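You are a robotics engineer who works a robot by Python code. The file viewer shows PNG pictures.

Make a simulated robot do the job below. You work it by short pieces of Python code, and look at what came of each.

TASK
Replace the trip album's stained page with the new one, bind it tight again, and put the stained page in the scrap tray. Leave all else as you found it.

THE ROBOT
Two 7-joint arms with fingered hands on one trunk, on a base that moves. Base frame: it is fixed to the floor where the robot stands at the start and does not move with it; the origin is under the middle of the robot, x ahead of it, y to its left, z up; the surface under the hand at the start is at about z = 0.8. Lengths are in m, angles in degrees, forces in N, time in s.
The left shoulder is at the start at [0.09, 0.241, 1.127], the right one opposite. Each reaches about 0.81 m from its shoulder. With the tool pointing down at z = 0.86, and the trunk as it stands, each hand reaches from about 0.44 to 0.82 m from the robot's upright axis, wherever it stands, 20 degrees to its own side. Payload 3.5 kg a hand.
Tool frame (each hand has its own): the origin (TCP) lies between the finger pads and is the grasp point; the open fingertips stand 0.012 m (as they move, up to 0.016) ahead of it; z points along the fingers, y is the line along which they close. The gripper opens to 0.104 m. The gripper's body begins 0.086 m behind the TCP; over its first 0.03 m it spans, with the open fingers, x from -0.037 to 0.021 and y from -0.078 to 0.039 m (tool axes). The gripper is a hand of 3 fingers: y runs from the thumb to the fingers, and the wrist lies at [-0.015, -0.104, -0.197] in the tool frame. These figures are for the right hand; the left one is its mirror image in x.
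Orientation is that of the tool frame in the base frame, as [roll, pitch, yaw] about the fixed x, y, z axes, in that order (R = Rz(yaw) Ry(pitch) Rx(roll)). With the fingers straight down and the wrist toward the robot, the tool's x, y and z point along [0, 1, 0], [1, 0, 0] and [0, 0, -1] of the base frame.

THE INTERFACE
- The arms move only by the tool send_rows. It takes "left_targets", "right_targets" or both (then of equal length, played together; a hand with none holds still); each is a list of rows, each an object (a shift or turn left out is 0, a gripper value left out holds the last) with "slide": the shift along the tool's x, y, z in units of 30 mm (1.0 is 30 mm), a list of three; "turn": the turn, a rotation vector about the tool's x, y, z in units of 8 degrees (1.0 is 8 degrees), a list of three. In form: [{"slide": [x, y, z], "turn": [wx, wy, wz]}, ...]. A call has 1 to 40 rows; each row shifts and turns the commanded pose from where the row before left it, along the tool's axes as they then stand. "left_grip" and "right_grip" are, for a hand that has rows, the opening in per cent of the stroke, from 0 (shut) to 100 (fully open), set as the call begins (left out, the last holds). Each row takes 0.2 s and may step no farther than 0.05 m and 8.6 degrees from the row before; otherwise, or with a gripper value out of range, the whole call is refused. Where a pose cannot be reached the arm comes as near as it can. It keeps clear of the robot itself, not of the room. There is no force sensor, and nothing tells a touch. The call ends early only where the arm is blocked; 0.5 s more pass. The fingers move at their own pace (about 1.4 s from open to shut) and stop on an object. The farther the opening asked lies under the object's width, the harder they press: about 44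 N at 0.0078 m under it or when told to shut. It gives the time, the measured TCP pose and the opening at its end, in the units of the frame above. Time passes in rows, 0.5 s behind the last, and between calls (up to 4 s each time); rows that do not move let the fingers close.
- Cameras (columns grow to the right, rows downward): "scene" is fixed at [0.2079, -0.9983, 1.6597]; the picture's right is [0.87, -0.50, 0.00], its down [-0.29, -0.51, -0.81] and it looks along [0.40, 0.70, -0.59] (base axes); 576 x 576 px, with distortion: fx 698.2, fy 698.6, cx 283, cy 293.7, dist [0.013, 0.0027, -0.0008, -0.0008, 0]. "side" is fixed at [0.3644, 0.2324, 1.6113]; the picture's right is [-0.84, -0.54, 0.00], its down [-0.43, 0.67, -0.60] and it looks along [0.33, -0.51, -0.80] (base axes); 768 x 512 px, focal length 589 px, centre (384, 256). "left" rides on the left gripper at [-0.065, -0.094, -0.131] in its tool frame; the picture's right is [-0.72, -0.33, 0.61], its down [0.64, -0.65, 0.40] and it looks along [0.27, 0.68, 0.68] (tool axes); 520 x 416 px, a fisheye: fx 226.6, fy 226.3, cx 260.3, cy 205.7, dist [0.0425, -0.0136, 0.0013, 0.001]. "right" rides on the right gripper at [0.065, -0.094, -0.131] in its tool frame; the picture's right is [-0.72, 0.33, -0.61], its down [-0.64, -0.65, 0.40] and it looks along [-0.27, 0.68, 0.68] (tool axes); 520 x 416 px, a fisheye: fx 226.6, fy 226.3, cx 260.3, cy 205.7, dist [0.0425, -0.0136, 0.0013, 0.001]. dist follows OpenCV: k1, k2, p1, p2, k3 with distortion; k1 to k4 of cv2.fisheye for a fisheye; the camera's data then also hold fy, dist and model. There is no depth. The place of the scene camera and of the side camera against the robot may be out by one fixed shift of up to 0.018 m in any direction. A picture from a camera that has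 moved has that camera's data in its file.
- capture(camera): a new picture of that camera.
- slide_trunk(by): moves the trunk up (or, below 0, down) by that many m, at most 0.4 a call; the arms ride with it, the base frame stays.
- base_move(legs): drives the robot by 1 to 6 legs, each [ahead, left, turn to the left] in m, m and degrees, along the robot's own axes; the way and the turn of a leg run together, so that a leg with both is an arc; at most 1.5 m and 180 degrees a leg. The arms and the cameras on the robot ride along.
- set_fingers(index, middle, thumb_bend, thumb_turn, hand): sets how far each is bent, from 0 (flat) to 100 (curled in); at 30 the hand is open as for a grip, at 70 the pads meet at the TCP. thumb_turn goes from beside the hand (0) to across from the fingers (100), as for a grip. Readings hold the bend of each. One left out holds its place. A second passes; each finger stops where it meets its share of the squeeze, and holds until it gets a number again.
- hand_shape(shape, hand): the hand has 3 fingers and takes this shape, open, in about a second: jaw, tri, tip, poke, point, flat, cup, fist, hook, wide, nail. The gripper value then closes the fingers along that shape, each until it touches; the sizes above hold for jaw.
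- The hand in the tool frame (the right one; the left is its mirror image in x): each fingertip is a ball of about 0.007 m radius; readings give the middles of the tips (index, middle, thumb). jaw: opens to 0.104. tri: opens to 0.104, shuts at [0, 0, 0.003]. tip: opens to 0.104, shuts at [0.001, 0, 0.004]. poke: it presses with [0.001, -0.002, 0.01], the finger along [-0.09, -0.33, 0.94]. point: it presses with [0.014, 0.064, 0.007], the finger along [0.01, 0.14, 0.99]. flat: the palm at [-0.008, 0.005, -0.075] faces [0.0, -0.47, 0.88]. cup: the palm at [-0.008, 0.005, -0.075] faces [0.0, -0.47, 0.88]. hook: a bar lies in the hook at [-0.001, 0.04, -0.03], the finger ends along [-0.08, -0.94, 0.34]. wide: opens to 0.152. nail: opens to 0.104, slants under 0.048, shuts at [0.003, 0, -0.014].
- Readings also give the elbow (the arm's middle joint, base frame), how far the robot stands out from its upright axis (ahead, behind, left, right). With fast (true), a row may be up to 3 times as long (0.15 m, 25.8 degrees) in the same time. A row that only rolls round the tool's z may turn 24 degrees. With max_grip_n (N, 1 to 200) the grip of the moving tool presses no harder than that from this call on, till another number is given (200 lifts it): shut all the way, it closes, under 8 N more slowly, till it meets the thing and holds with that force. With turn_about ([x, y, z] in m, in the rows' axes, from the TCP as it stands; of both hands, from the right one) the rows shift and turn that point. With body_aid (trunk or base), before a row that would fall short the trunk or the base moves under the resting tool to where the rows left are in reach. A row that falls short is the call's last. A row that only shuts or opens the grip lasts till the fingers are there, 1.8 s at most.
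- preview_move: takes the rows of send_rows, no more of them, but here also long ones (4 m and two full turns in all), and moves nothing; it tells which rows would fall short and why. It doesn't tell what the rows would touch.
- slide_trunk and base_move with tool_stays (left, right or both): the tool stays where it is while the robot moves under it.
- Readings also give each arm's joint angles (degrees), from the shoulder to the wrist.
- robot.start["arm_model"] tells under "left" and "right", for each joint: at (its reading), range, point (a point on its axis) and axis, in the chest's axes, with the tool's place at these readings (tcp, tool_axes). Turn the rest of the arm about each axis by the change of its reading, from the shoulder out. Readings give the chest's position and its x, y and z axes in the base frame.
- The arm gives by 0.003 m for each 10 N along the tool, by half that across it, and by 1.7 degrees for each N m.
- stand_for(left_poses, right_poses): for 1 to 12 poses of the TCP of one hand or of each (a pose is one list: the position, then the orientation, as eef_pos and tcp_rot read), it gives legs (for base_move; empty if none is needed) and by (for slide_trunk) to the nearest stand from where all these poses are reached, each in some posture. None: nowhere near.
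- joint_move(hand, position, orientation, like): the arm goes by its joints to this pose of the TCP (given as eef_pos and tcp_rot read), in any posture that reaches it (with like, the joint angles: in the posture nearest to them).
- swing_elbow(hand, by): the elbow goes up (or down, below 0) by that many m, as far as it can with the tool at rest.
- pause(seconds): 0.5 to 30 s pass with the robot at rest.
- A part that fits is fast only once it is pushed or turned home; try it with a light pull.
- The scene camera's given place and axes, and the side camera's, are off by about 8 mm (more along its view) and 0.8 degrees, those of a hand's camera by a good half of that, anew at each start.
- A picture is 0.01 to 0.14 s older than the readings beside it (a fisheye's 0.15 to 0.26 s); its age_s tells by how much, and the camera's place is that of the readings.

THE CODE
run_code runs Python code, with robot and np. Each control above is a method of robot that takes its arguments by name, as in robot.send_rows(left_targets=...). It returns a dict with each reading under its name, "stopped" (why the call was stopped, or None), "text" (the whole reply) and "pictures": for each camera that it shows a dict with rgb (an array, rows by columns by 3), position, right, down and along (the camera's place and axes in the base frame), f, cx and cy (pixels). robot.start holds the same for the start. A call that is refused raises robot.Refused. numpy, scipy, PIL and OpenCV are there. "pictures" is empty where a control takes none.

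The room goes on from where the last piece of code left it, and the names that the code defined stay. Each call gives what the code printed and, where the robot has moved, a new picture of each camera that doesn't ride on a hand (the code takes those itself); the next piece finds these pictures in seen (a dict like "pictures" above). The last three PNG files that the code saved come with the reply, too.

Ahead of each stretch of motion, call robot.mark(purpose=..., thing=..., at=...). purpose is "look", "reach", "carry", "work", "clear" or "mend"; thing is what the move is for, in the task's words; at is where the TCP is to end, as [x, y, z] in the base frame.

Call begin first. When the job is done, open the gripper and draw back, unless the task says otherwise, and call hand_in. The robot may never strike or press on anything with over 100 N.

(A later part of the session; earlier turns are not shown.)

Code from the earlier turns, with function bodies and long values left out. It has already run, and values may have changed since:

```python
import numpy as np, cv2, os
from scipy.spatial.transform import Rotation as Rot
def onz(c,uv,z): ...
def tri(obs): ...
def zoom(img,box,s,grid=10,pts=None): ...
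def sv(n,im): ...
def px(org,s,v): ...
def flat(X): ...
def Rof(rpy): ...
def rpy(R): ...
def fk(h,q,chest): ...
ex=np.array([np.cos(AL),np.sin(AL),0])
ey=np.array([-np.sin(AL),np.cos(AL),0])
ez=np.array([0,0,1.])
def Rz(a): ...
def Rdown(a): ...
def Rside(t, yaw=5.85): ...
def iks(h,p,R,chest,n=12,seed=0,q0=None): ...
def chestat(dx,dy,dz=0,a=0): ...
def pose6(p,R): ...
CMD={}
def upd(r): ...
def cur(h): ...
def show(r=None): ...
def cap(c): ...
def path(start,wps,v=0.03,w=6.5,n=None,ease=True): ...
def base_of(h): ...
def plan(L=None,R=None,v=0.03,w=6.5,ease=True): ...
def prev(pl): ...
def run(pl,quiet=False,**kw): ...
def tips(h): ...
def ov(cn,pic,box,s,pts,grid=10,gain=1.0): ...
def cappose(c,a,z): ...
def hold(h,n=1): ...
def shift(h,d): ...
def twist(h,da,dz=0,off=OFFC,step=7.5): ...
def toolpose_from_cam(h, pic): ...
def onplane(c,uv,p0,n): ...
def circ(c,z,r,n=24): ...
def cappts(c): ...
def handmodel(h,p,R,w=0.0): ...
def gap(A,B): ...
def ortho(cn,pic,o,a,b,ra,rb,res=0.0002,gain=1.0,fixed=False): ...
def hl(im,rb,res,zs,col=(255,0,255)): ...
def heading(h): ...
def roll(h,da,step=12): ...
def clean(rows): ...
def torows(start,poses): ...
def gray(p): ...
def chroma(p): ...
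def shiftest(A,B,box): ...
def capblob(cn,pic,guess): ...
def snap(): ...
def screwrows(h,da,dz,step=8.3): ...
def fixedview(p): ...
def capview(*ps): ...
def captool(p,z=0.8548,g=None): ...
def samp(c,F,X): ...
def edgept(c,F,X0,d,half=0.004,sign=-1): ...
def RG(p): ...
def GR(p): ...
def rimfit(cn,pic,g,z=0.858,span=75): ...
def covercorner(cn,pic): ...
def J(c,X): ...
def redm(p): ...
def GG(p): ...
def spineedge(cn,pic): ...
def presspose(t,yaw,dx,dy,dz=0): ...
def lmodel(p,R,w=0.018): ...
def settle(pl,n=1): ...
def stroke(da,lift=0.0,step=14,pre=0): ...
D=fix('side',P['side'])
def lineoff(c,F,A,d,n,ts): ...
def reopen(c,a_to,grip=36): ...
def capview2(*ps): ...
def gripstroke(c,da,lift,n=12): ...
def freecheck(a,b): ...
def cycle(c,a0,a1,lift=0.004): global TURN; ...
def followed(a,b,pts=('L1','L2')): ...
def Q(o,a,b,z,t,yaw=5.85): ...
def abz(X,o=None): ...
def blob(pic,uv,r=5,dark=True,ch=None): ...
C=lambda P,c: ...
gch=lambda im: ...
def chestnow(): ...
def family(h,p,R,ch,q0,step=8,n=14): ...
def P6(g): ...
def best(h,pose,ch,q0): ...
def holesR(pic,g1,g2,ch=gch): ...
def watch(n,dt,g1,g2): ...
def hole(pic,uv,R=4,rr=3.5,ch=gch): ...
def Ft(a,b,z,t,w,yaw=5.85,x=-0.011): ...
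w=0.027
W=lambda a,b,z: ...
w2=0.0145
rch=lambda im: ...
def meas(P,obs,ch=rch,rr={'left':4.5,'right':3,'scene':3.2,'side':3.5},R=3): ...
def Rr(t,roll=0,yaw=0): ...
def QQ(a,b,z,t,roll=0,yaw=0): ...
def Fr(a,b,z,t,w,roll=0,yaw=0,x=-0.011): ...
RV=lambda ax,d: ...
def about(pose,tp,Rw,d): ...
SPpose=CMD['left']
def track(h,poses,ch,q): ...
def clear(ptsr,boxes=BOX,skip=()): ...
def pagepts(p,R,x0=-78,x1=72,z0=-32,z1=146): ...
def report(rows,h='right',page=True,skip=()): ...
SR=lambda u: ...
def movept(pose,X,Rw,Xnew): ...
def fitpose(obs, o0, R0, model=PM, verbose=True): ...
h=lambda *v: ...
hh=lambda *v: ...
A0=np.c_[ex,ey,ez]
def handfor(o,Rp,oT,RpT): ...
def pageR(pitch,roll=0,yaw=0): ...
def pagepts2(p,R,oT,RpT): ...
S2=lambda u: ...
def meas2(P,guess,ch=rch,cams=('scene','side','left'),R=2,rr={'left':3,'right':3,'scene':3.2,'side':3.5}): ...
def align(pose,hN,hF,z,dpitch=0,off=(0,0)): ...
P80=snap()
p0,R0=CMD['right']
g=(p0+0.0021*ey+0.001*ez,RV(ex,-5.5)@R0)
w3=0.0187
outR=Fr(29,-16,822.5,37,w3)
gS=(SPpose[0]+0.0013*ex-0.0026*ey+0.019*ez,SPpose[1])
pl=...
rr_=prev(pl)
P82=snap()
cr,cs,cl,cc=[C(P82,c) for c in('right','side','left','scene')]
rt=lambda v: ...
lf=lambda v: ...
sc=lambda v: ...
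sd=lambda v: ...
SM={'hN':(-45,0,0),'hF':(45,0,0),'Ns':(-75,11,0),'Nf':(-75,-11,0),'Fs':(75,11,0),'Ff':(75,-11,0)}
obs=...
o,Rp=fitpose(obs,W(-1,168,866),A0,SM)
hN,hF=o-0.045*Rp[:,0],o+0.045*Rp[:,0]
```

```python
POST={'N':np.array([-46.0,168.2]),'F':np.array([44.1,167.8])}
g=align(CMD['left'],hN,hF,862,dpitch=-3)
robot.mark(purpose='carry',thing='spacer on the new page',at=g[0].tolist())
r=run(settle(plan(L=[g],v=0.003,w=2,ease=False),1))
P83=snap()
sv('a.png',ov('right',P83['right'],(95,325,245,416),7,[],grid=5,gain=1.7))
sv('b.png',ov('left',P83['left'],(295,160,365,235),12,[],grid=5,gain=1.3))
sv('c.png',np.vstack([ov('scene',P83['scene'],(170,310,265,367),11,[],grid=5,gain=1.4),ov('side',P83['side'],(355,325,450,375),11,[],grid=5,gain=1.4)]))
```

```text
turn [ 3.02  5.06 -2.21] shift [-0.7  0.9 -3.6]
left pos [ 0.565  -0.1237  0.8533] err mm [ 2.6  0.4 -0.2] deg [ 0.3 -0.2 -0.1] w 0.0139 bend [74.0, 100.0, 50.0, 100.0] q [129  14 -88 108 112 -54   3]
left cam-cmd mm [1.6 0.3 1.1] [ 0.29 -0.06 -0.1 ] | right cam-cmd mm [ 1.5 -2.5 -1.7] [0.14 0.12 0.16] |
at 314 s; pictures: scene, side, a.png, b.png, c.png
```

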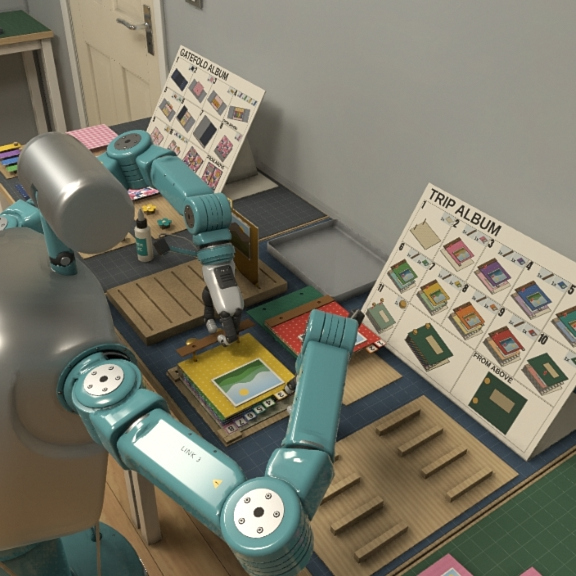

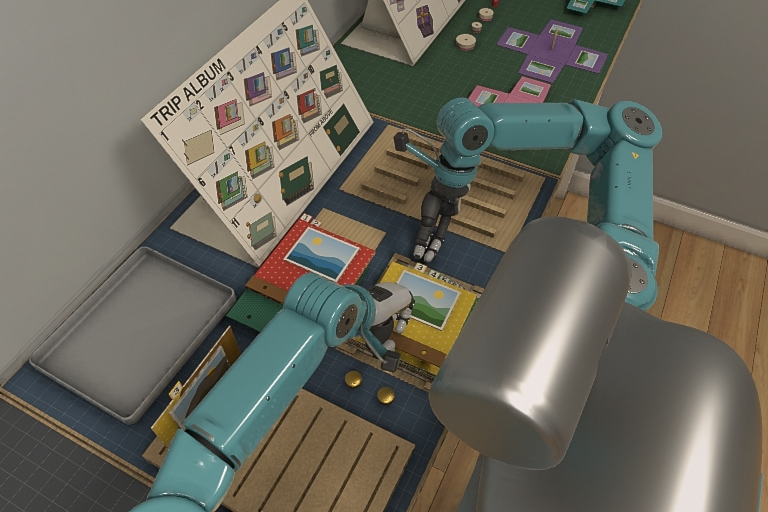

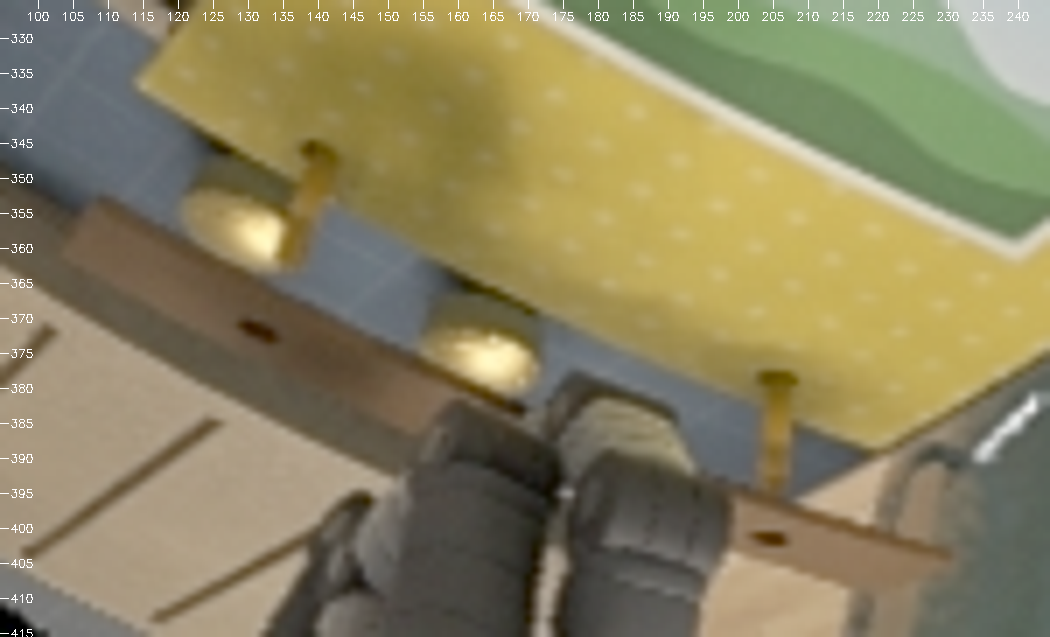

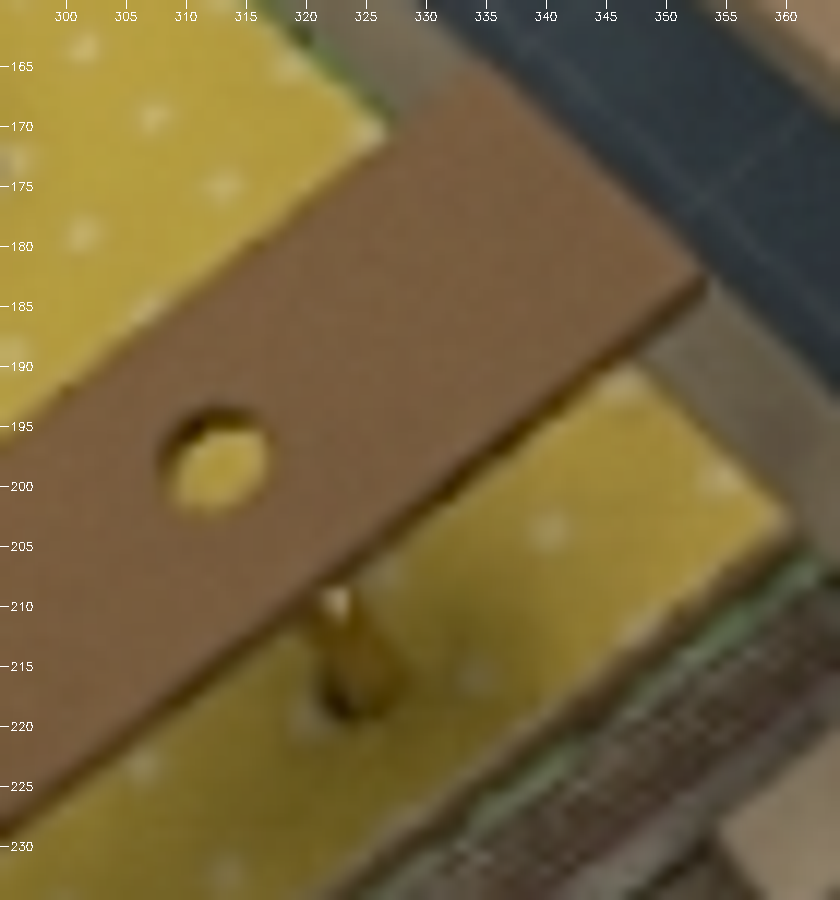

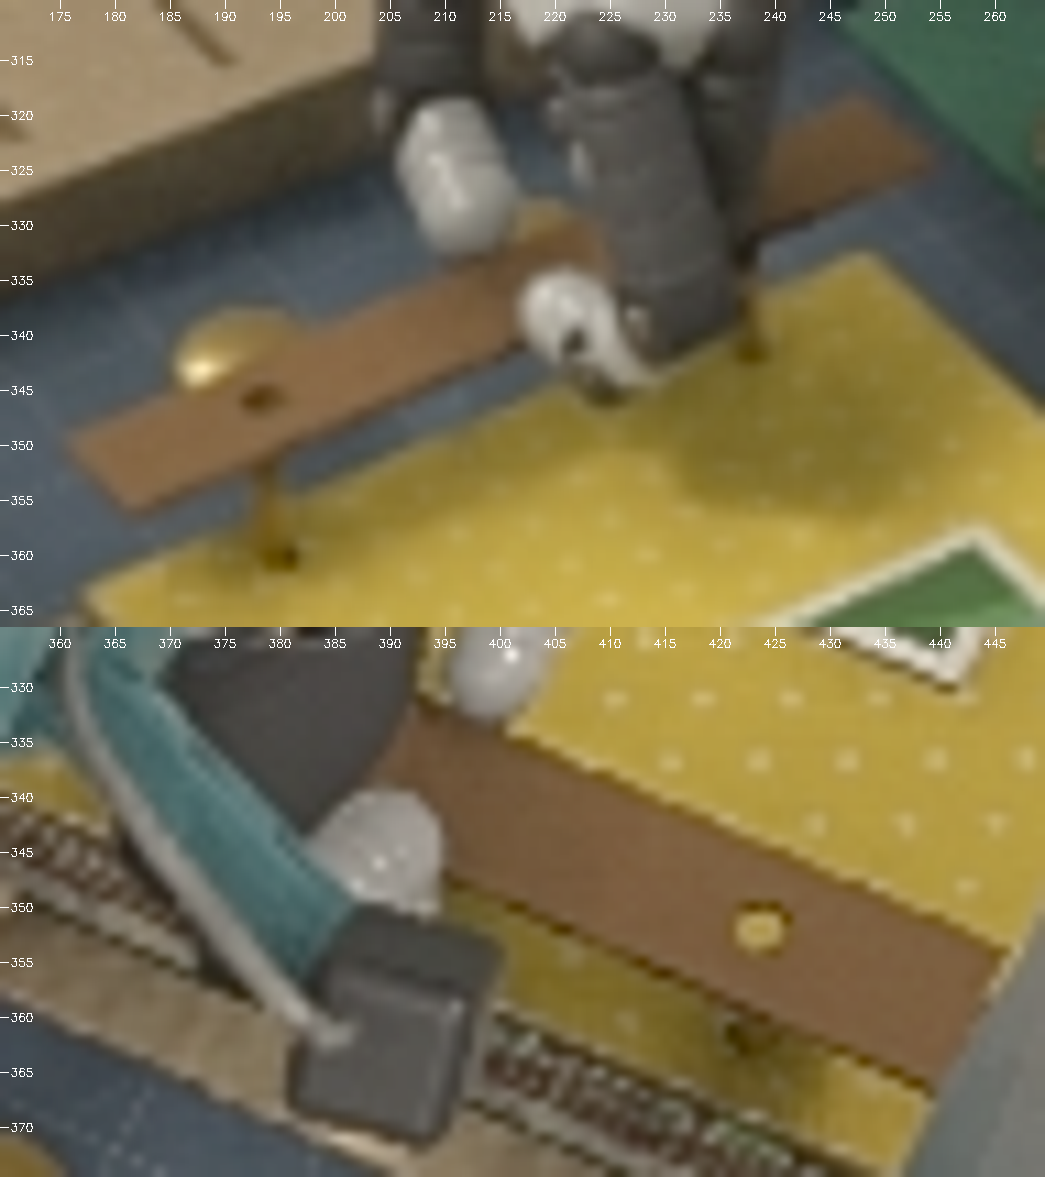

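```python
cr,cs,cl,cc=[C(P83,c) for c in('right','side','left','scene')]
obs=[(cl,'hN',lf((215,460))),(cl,'Ns',lf((702,268))),(cl,'Nf',lf((478,58))),(cc,'hN',sc((260,399))),(cc,'Ns',sc((62,440))),(cc,'Nf',sc((135,516))),(cc,'Fs',sc((862,92))),(cc,'Ff',sc((938,162))),
(cs,'hN',sd((759,926))),(cs,'Nf',sd((1008,952))),(cr,'hN',rt((769,539))),(cr,'hF',rt((258,330))),(cr,'Ff',rt((100,198))),(cr,'Fs',rt((60,255))),(cr,'Nf',rt((952,556)))]
o,Rp=fitpose(obs,W(-1,168,862),A0,SM)
hN,hF=o-0.045*Rp[:,0],o+0.045*Rp[:,0]; print(abz([hN,hF]),np.round(np.degrees(Rot.from_matrix(Rp@A0.T).as_rotvec())@A0,1))
g=align(CMD['left'],hN,hF,843)
robot.mark(purpose='carry',thing='spacer on the new page',at=g[0].tolist())
r=run(settle(plan(L=[(g[0]+0.015*ez,g[1]),g],v=0.0035),1))
P84=snap()
sv('a.png',ov('right',P84['right'],(95,325,245,416),7,[],grid=5,gain=1.7))
sv('b.png',ov('left',P84['left'],(240,160,365,265),8,[],grid=5,gain=1.3))
```

```text
[('hN', [-0.5, -1.6]), ('Ns', [0.2, -0.5]), ('Nf', [0.9, -0.1]), ('hN', [0.3, 0.1]), ('Ns', [0.1, -0.1]), ('Nf', [-0.6, -0.4]), ('Fs', [-0.0, -0.8]), ('Ff', [-0.4, -1.3]), ('hN', [0.8, 0.1]), ('Nf', [0.4, 0.3]), ('hN', [-1.2, -1.6]), ('hF', [0.1, -0.9]), ('Ff', [0.0, 0.2]), ('Fs', [-0.8, -1.0]), ('Nf', [-1.2, -0.4])]
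[[-45.6 168.1 862. ]
 [ 44.4 168.3 865.2]] [-2.  -2.1  0.1]
turn [ 0.01  2.06 -0.38] shift [ -0.3  -0.2 -20.6]
left pos [ 0.5629 -0.1247  0.8332] err mm [ 1.2 -0.3  0.4] deg [-0.2  0.  -0.2] w 0.0139 bend [74.0, 100.0, 50.0, 100.0] q [126  14 -90 108 111 -53   2]
left cam-cmd mm [0.2 2.1 1. ] [-0.    0.04 -0.31] | right cam-cmd mm [ 1.4 -2.4 -1.6] [0.14 0.11 0.16] |
at 315 s; pictures: scene, side, a.png, b.png
```

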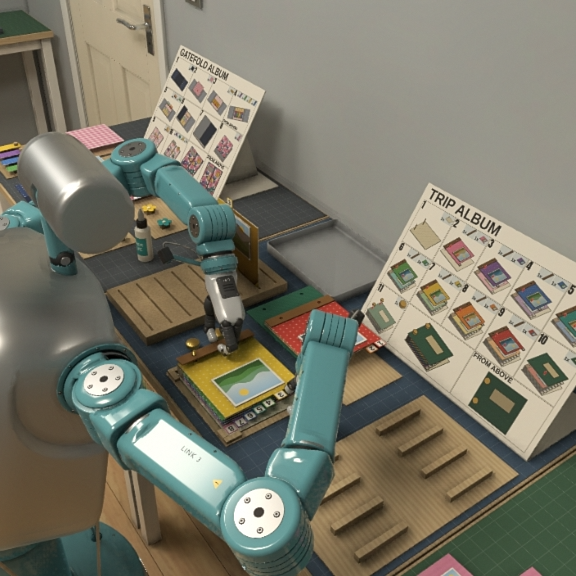

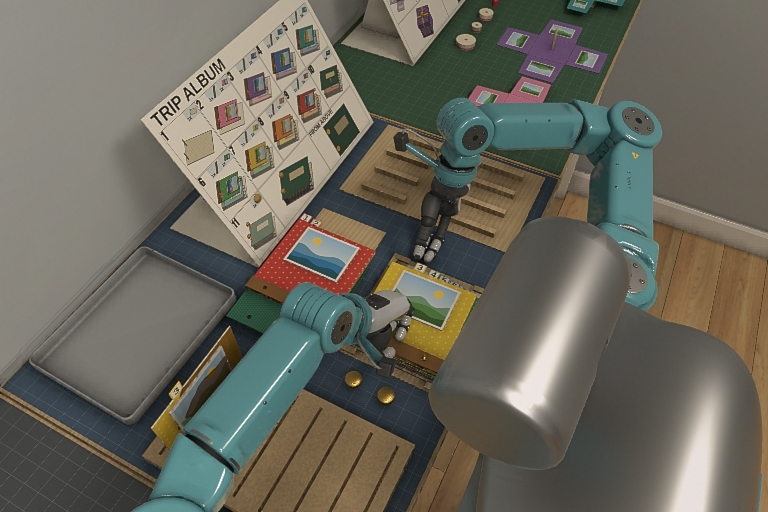

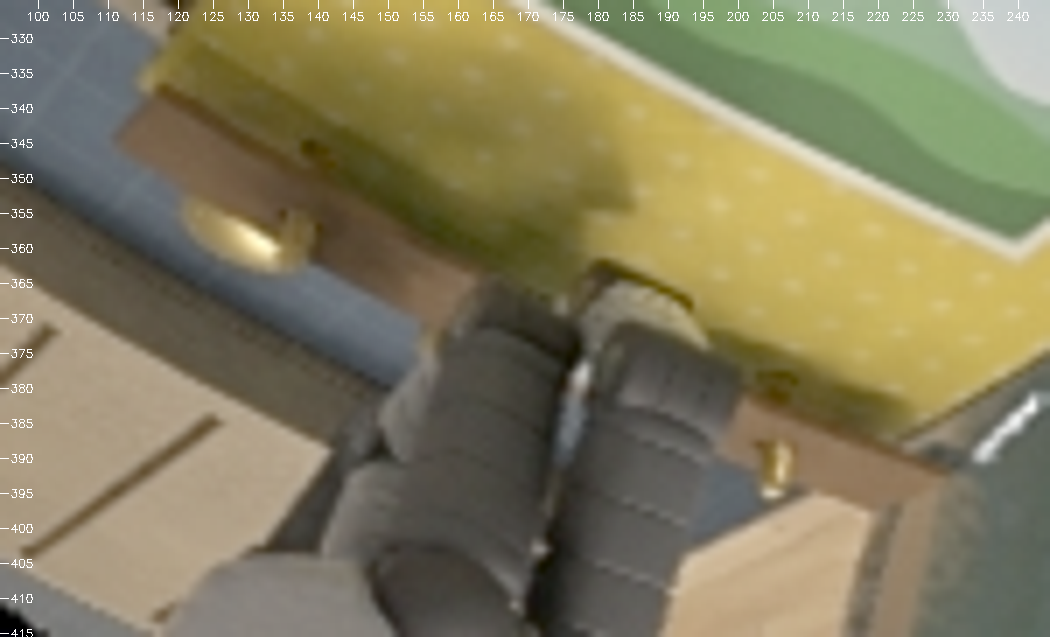

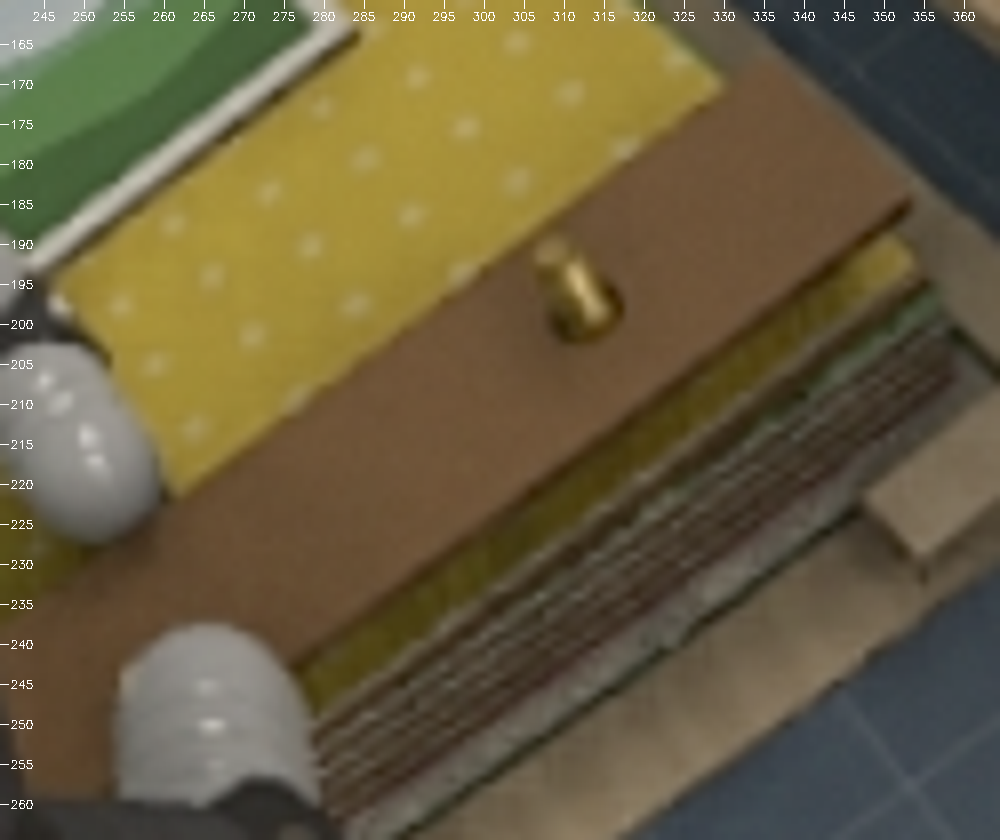

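```python
p0,R0=CMD['left']
g=(p0-0.007*ez,R0)
robot.mark(purpose='carry',thing='spacer on the new page',at=g[0].tolist())
r=run({'left':[(p0-0.004*ez,R0),g]})
hb=[meas(P80,[('scene',(280.3,317.2)),('side',(317,308.5))],R=3),meas(P80,[('scene',(318.3,301.5)),('side',(264,287))],R=3)]
for nm,uv,z in[('corner near',(374.5,249.5),0.8355),('corner far/tab',(303.5,213.5),0.8355)]: print(nm,abz(onz(D,hh(*uv),z)))
print('edge pts',abz([onz(C(P84,'right'),hh(155.5,220.5),0.8345)]))
hovF=(W(37,236,897),Rdown(-84.15))
preB=Fr(176,-4,821.5,33,w)
robot.mark(purpose='clear',thing='spacer on the new page',at=hovF[0].tolist())
pl=plan(L=[(g[0]+0.002*ez,g[1]),(g[0]+0.03*ez,g[1]),(W(15,195,885),Rdown(-84.15)),hovF],R=[Fr(60,-22,829,36,w),Fr(130,-22,828,34,w),preB],v=0.022,w=5)
pl['left']=[g]+pl['left']; pl['right']=pl['right']+[preB]
rr_=prev(pl); assert 'every row' in rr_['text']
r=run(settle(pl,1),left_grip=36,right_grip=26)
P85=snap()
sv('a.png',ov('right',P85['right'],(100,130,380,416),3,[],grid=10,gain=1.4))
sv('b.png',ov('left',P85['left'],(200,100,400,300),5,[],grid=10,gain=1.3))
sv('c.png',zoom(P85['side']['rgb'],(220,170,470,400),4))
```

```text
left pos [ 0.5627 -0.124   0.826 ] err mm [1.  0.4 0.2] deg [-0.2  0.  -0.2] w 0.0139 bend [74.0, 100.0, 50.0, 100.0] q [125  14 -90 108 110 -52   2]
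[[140.5 169.1 842.6]] [[0.1, -0.1], [0.1, 0.2]] [[280.4, 317.5], [313.5, 308.9]]
[[231.1 168.6 841.7]] [[0.1, -0.1], [0.1, 0.1]] [[318.9, 301.9], [264.8, 286.9]]
corner near [[114.7  17.1 835.5]]
corner far/tab [[263.1   3.1 835.5]]
edge pts [[110.6  22.8 834.5]]
9 rows: every row is in reach
left fingertips at the last pose, as now bent (base frame): [[0.591, -0.066, 0.911], [0.599, -0.049, 0.955], [0.585, -0.037, 0.91]]
right fingertips at the last pose, as now bent (base frame): [[0.771, -0.274, 0.824], [0.755, -0.276, 0.823], [0.764, -0.257, 0.852]]
left pos [ 0.5918 -0.0537  0.8971] err mm [ 0.6 -1.1  0.1] deg [-0.1  0.3 -0.2] w 0.0372 bend [66.0, 93.0, 45.0, 100.0] q [136  27 -87 115 111 -56   6]
right pos [ 0.7652 -0.2694  0.8374] err mm [ 1.1 -0.7 -3.7] deg [-0.1 -0.2  0.1] w 0.0235 bend [59.0, 59.0, 61.0, 100.0] q [121  61 -86  92 111 -90 123]
left cam-cmd mm [0.1 0.1 0.8] [ 0.09  0.15 -0.3 ] | right cam-cmd mm [ 2.  -1.7 -2.3] [-0.14 -0.18  0.26] |
at 318 s; pictures: scene, side, a.png, b.png, c.png
```

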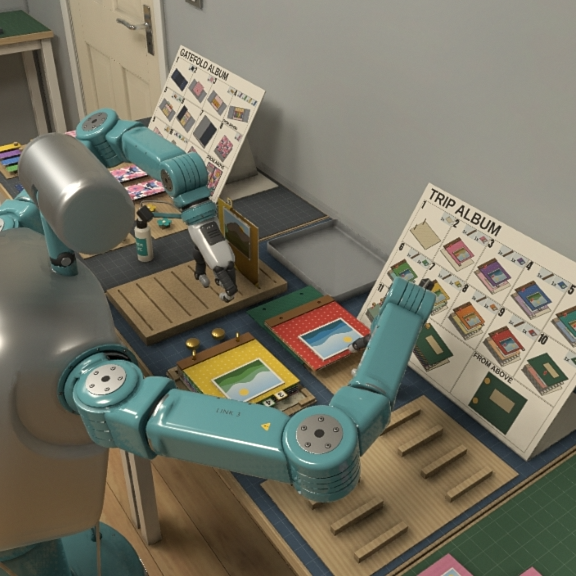

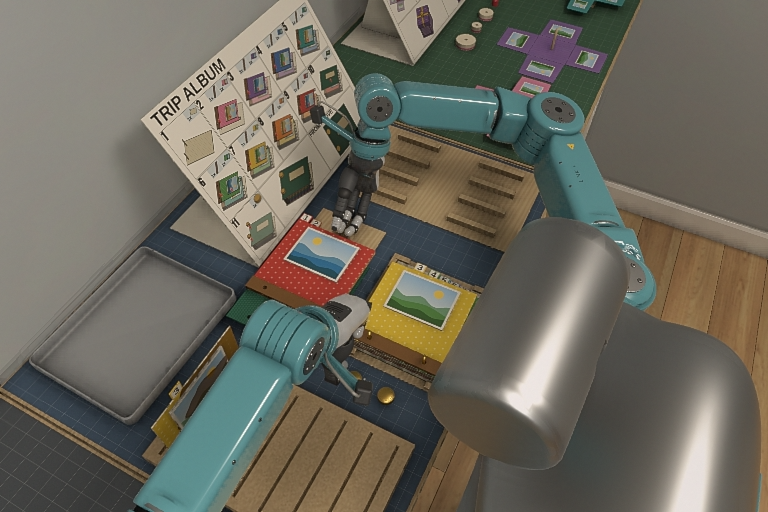

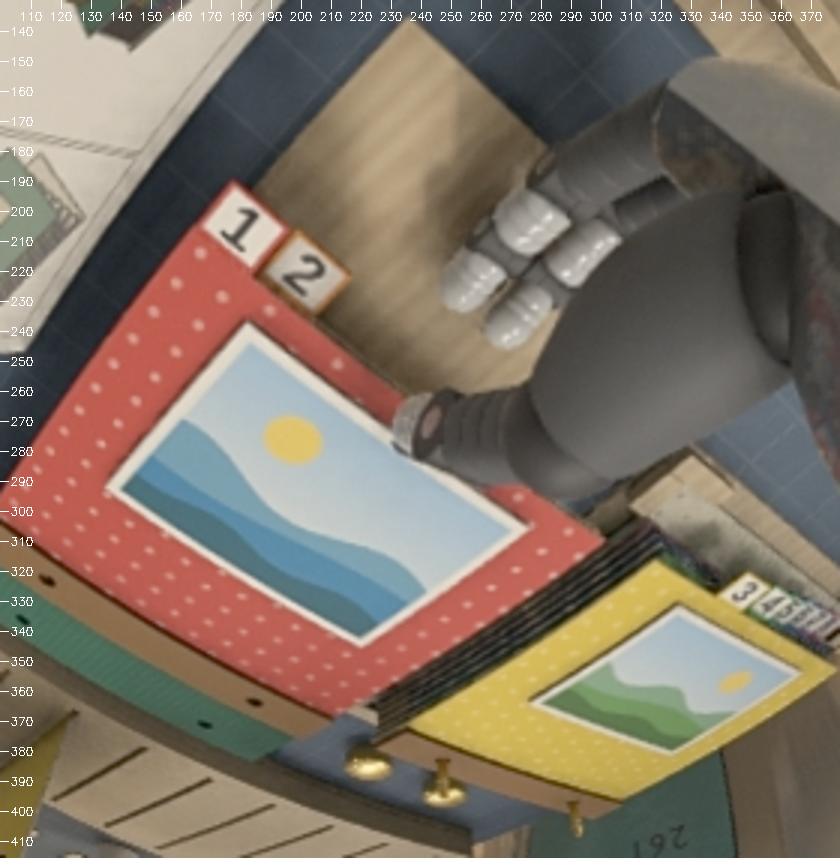

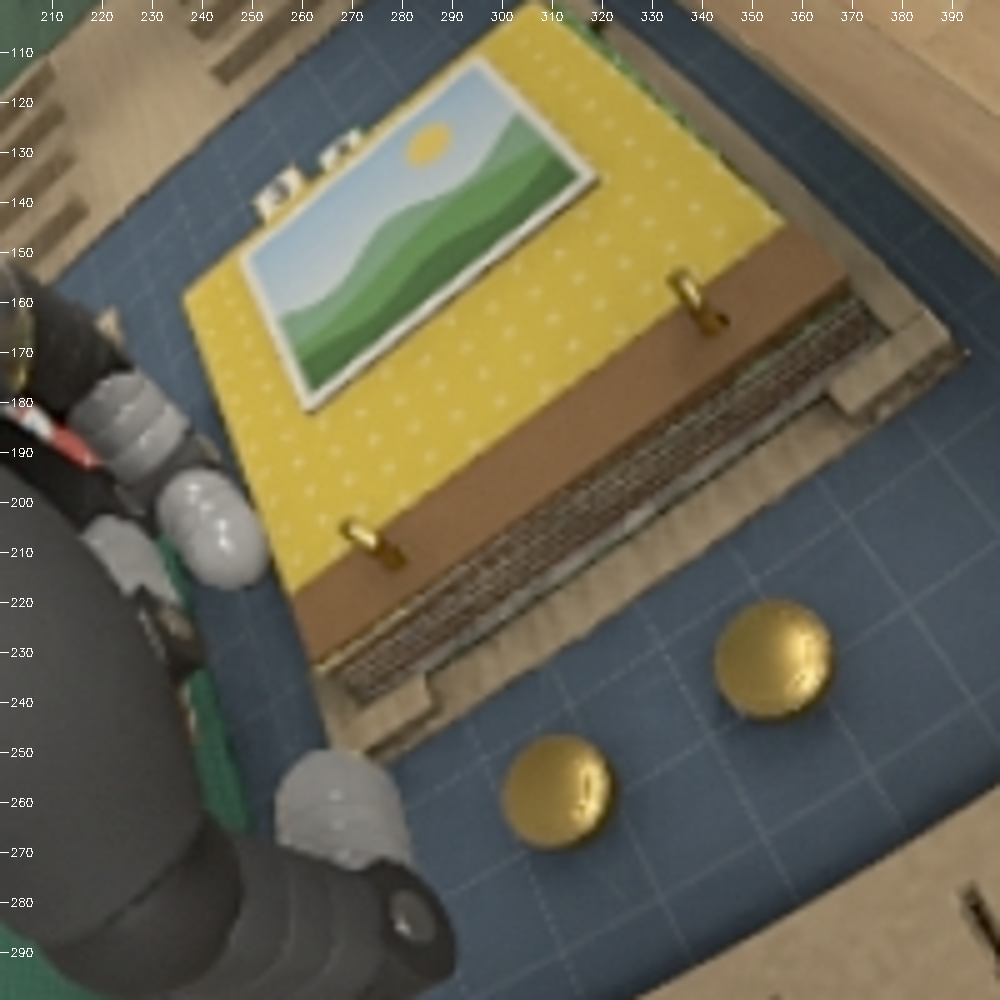

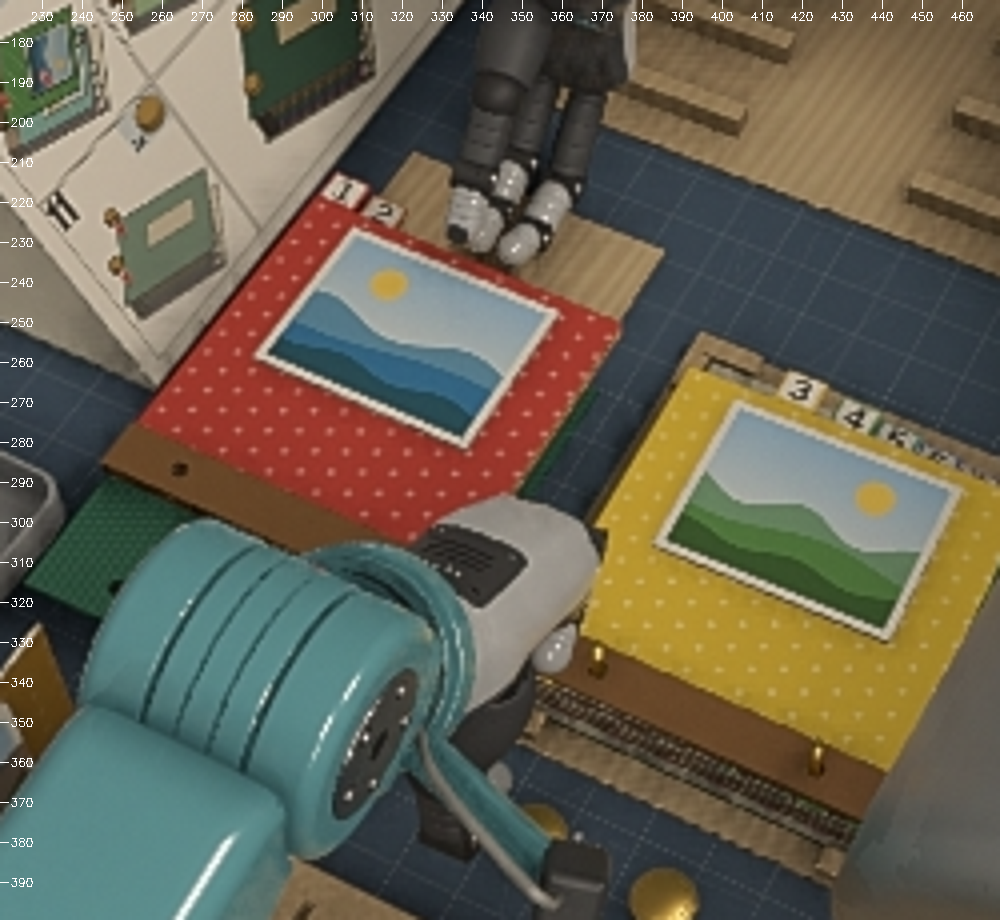

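```python
g=Fr(177,40,847,9.5,w2)
robot.mark(purpose='reach',thing='album pages above the stained page',at=g[0].tolist())
r=run(plan(R=[Fr(177,16,825,33,w),Fr(177,36,826,31,w),Fr(177,38.5,834,23,w)],v=0.011,w=4))
r=run(plan(R=[g],v=0.006,w=4),right_grip=14)
print(abz(tips('right')))
r=run({'right':[g]*2},right_grip=0,max_grip_n=16)
P86=snap(); print(abz(tips('right')),P86['tips']['right'])
sv('a.png',ov('right',P86['right'],(110,140,360,370),4,[],grid=10,gain=1.4))
sv('c.png',zoom(P86['side']['rgb'],(220,170,470,400),4))
sv('b.png',zoom(P86['scene']['rgb'],(235,270,415,400),6))
```

```text
right pos [ 0.762  -0.2304  0.8521] err mm [ 0.8 -0.6 -2.5] deg [-0.1 -0.3  0. ] w 0.0237 bend [59.0, 59.0, 61.0, 100.0] q [117  60 -82  93 117 -84 124]
right pos [ 0.7633 -0.2341  0.8592] err mm [ 1.7  0.1 -2.6] deg [0.1 0.2 0.2] w 0.0128 bend [64.0, 64.0, 65.0, 100.0] q [111  64 -79  90 128 -80 115]
[[196.8  38.5 844.7]
 [179.1  39.3 844.2]
 [190.2  43.3 874.5]]
right pos [ 0.7634 -0.2342  0.8594] err mm [ 1.8  0.  -2.4] deg [0.1 0.1 0. ] w 0.0033 bend [68.0, 68.0, 69.0, 100.0] q [111  64 -79  90 128 -80 115]
left cam-cmd mm [0.2 0.4 1.1] [ 0.12  0.12 -0.29] | right cam-cmd mm [ 1.4 -1.  -1.5] [0.01 0.27 0.17] | 
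[[196.3  39.8 848.9]
 [178.5  40.3 849.3]
 [190.2  42.6 867.5]] [[ 0.0065  0.01    0.0037]
 [-0.0113  0.0096  0.0042]
 [ 0.0004 -0.0088  0.0034]]
at 323 s; pictures: scene, side, a.png, c.png, b.png
```

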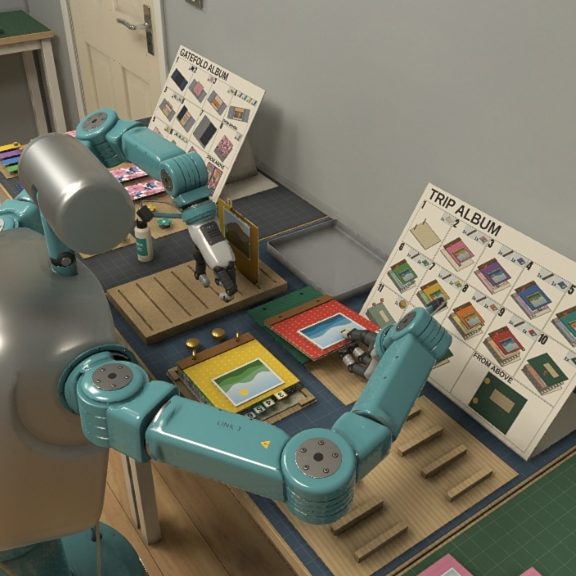

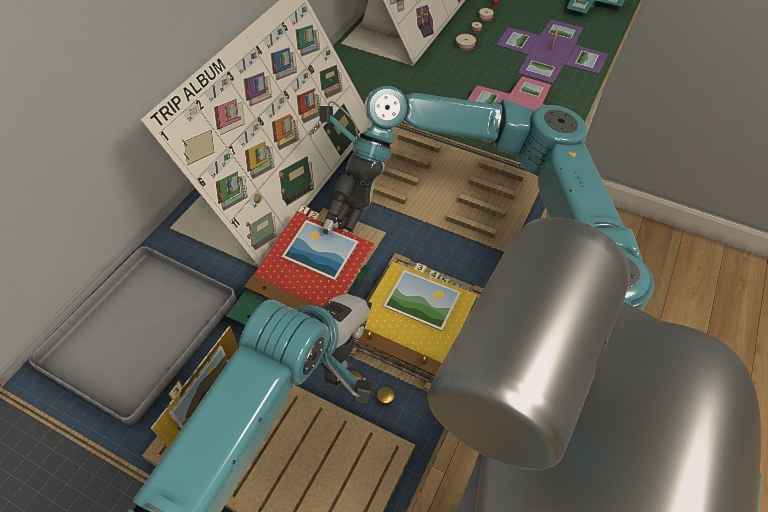

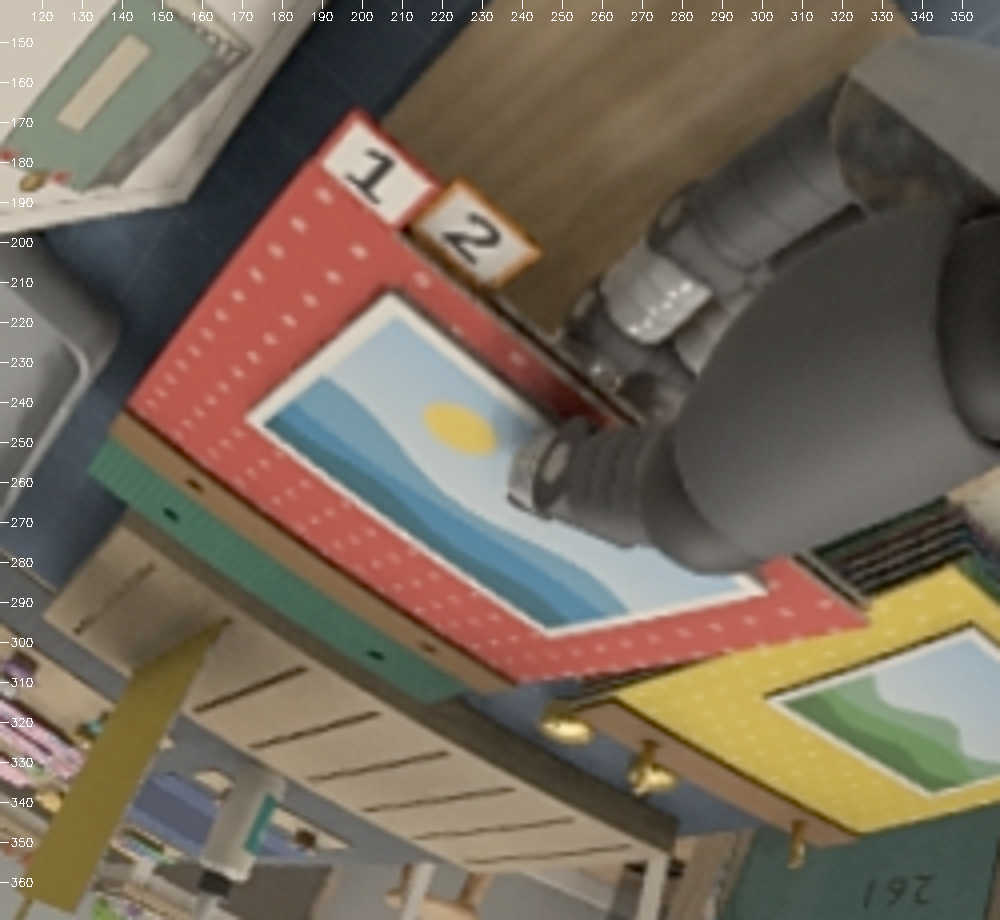

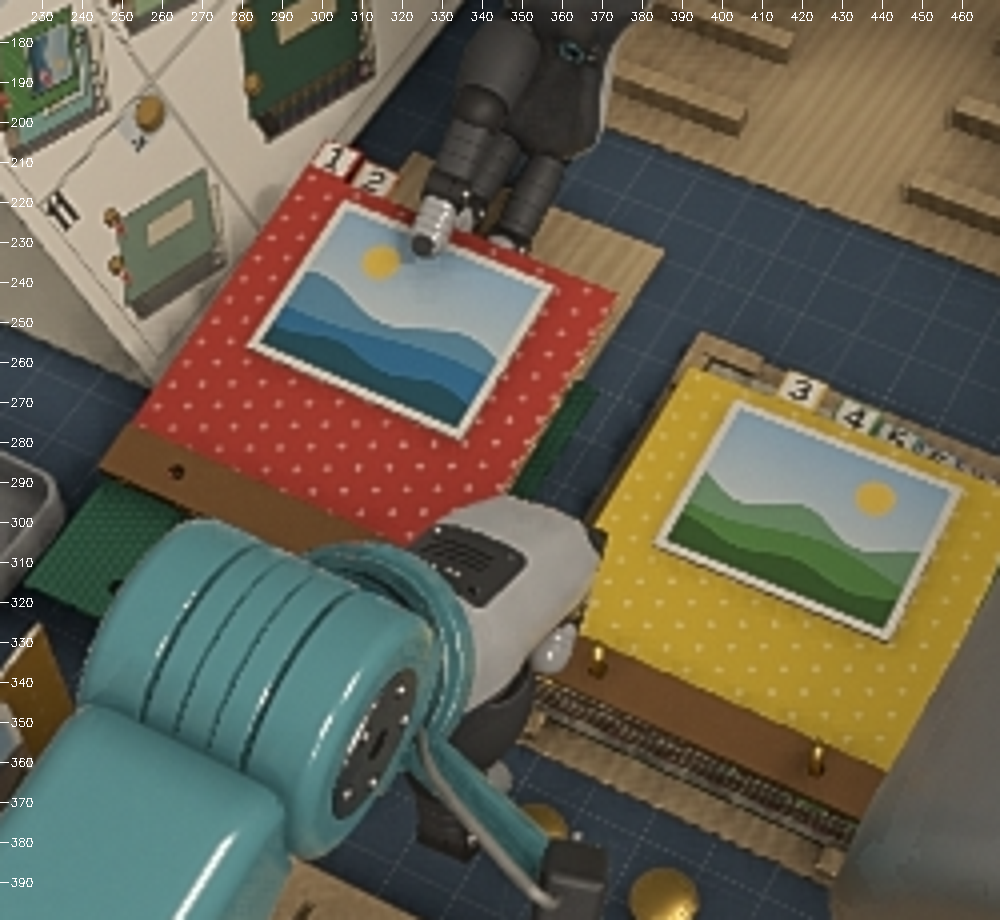

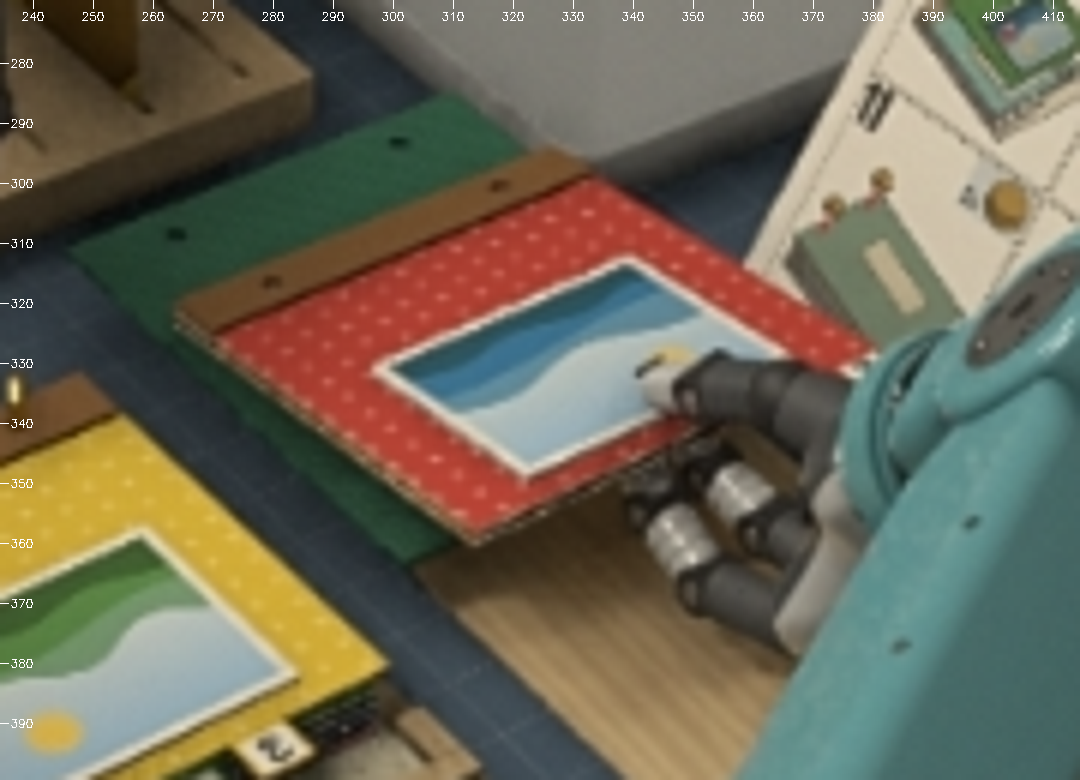

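```python
import inspect
P87=snap()
sv('a.png',np.hstack([P87['left']['rgb'],P87['right']['rgb']]))
sv('b.png',P87['side']['rgb'])
sv('c.png',P87['scene']['rgb'])
```

```text
left cam-cmd mm [0.2 0.4 1.1] [ 0.12  0.12 -0.29] | right cam-cmd mm [ 1.4 -1.  -1.5] [0.01 0.27 0.17] |
at 323 s; pictures: a.png, b.png, c.png
```

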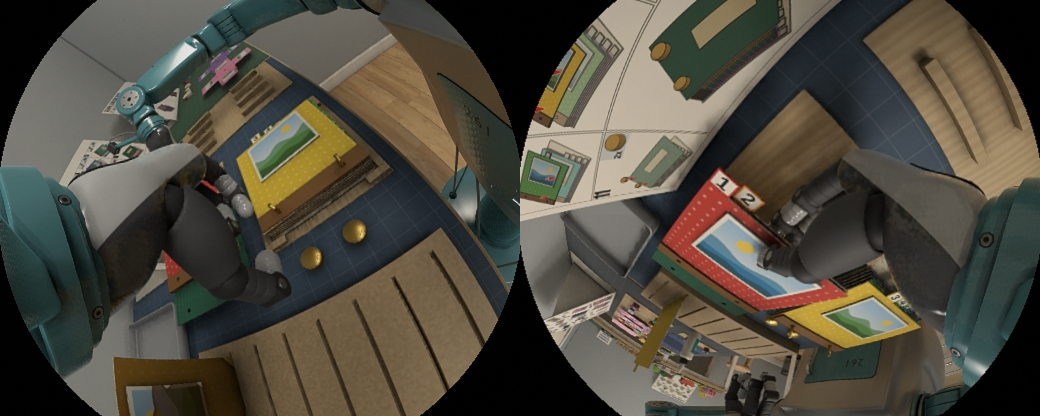

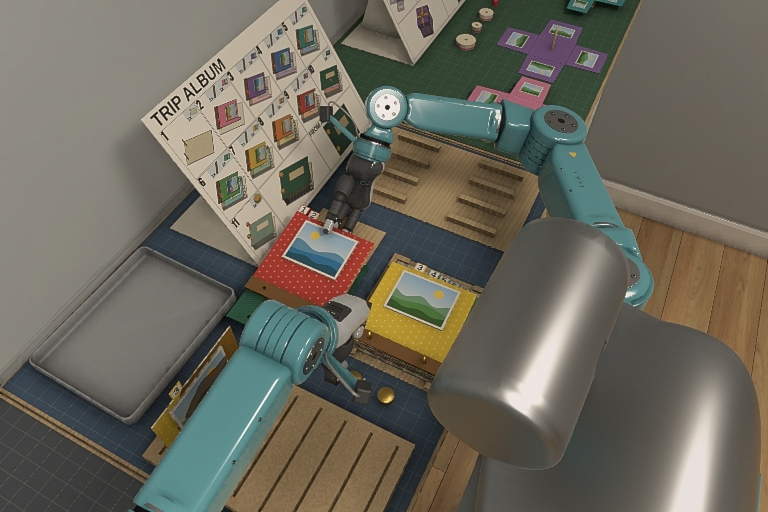

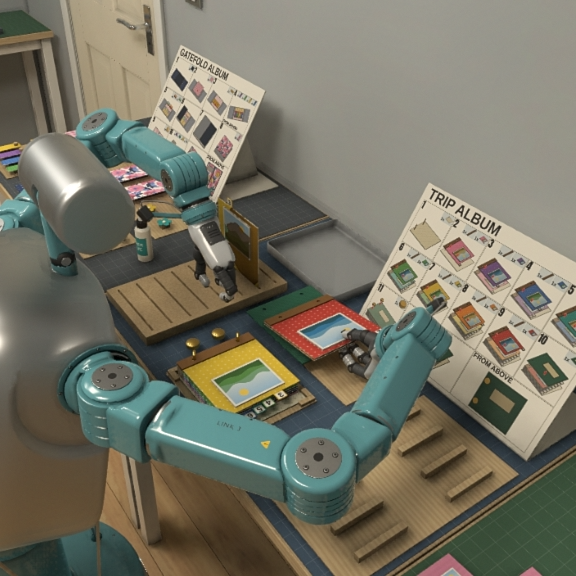

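```python
pl=settle(plan(R=[QQ(188,38,872,6.5),QQ(184,38,888,3,1.5)],v=0.008,w=2),1); r=prev(pl)
robot.mark(purpose="carry",thing="the two upper pages with their spacers",at=W(1,37,890).tolist())
run(pl)
P88=snap()
sv('a.png',np.hstack([zoom(P88['right']['rgb'],(100,140,340,380),3),zoom(P88['scene']['rgb'],(230,250,410,430),4)]))
sv('b.png',zoom(P88['side']['rgb'],(200,170,460,370),4))
```

```text
5 rows: every row is in reach
right fingertips at the last pose, as now bent (base frame): [[0.764, -0.231, 0.877], [0.747, -0.232, 0.878], [0.758, -0.231, 0.895]]
right pos [ 0.7584 -0.2343  0.8859] err mm [ 0.8  0.3 -2.1] deg [-0.1 -0.   0.1] w 0.0025 bend [69.0, 68.0, 69.0, 100.0] q [110  65 -76  89 134 -80 114]
left cam-cmd mm [0.2 0.4 1.1] [ 0.11  0.12 -0.28] | right cam-cmd mm [ 0.8 -0.8 -3.3] [ 0.01 -0.1   0.27] |
at 324 s; pictures: scene, side, a.png, b.png
```

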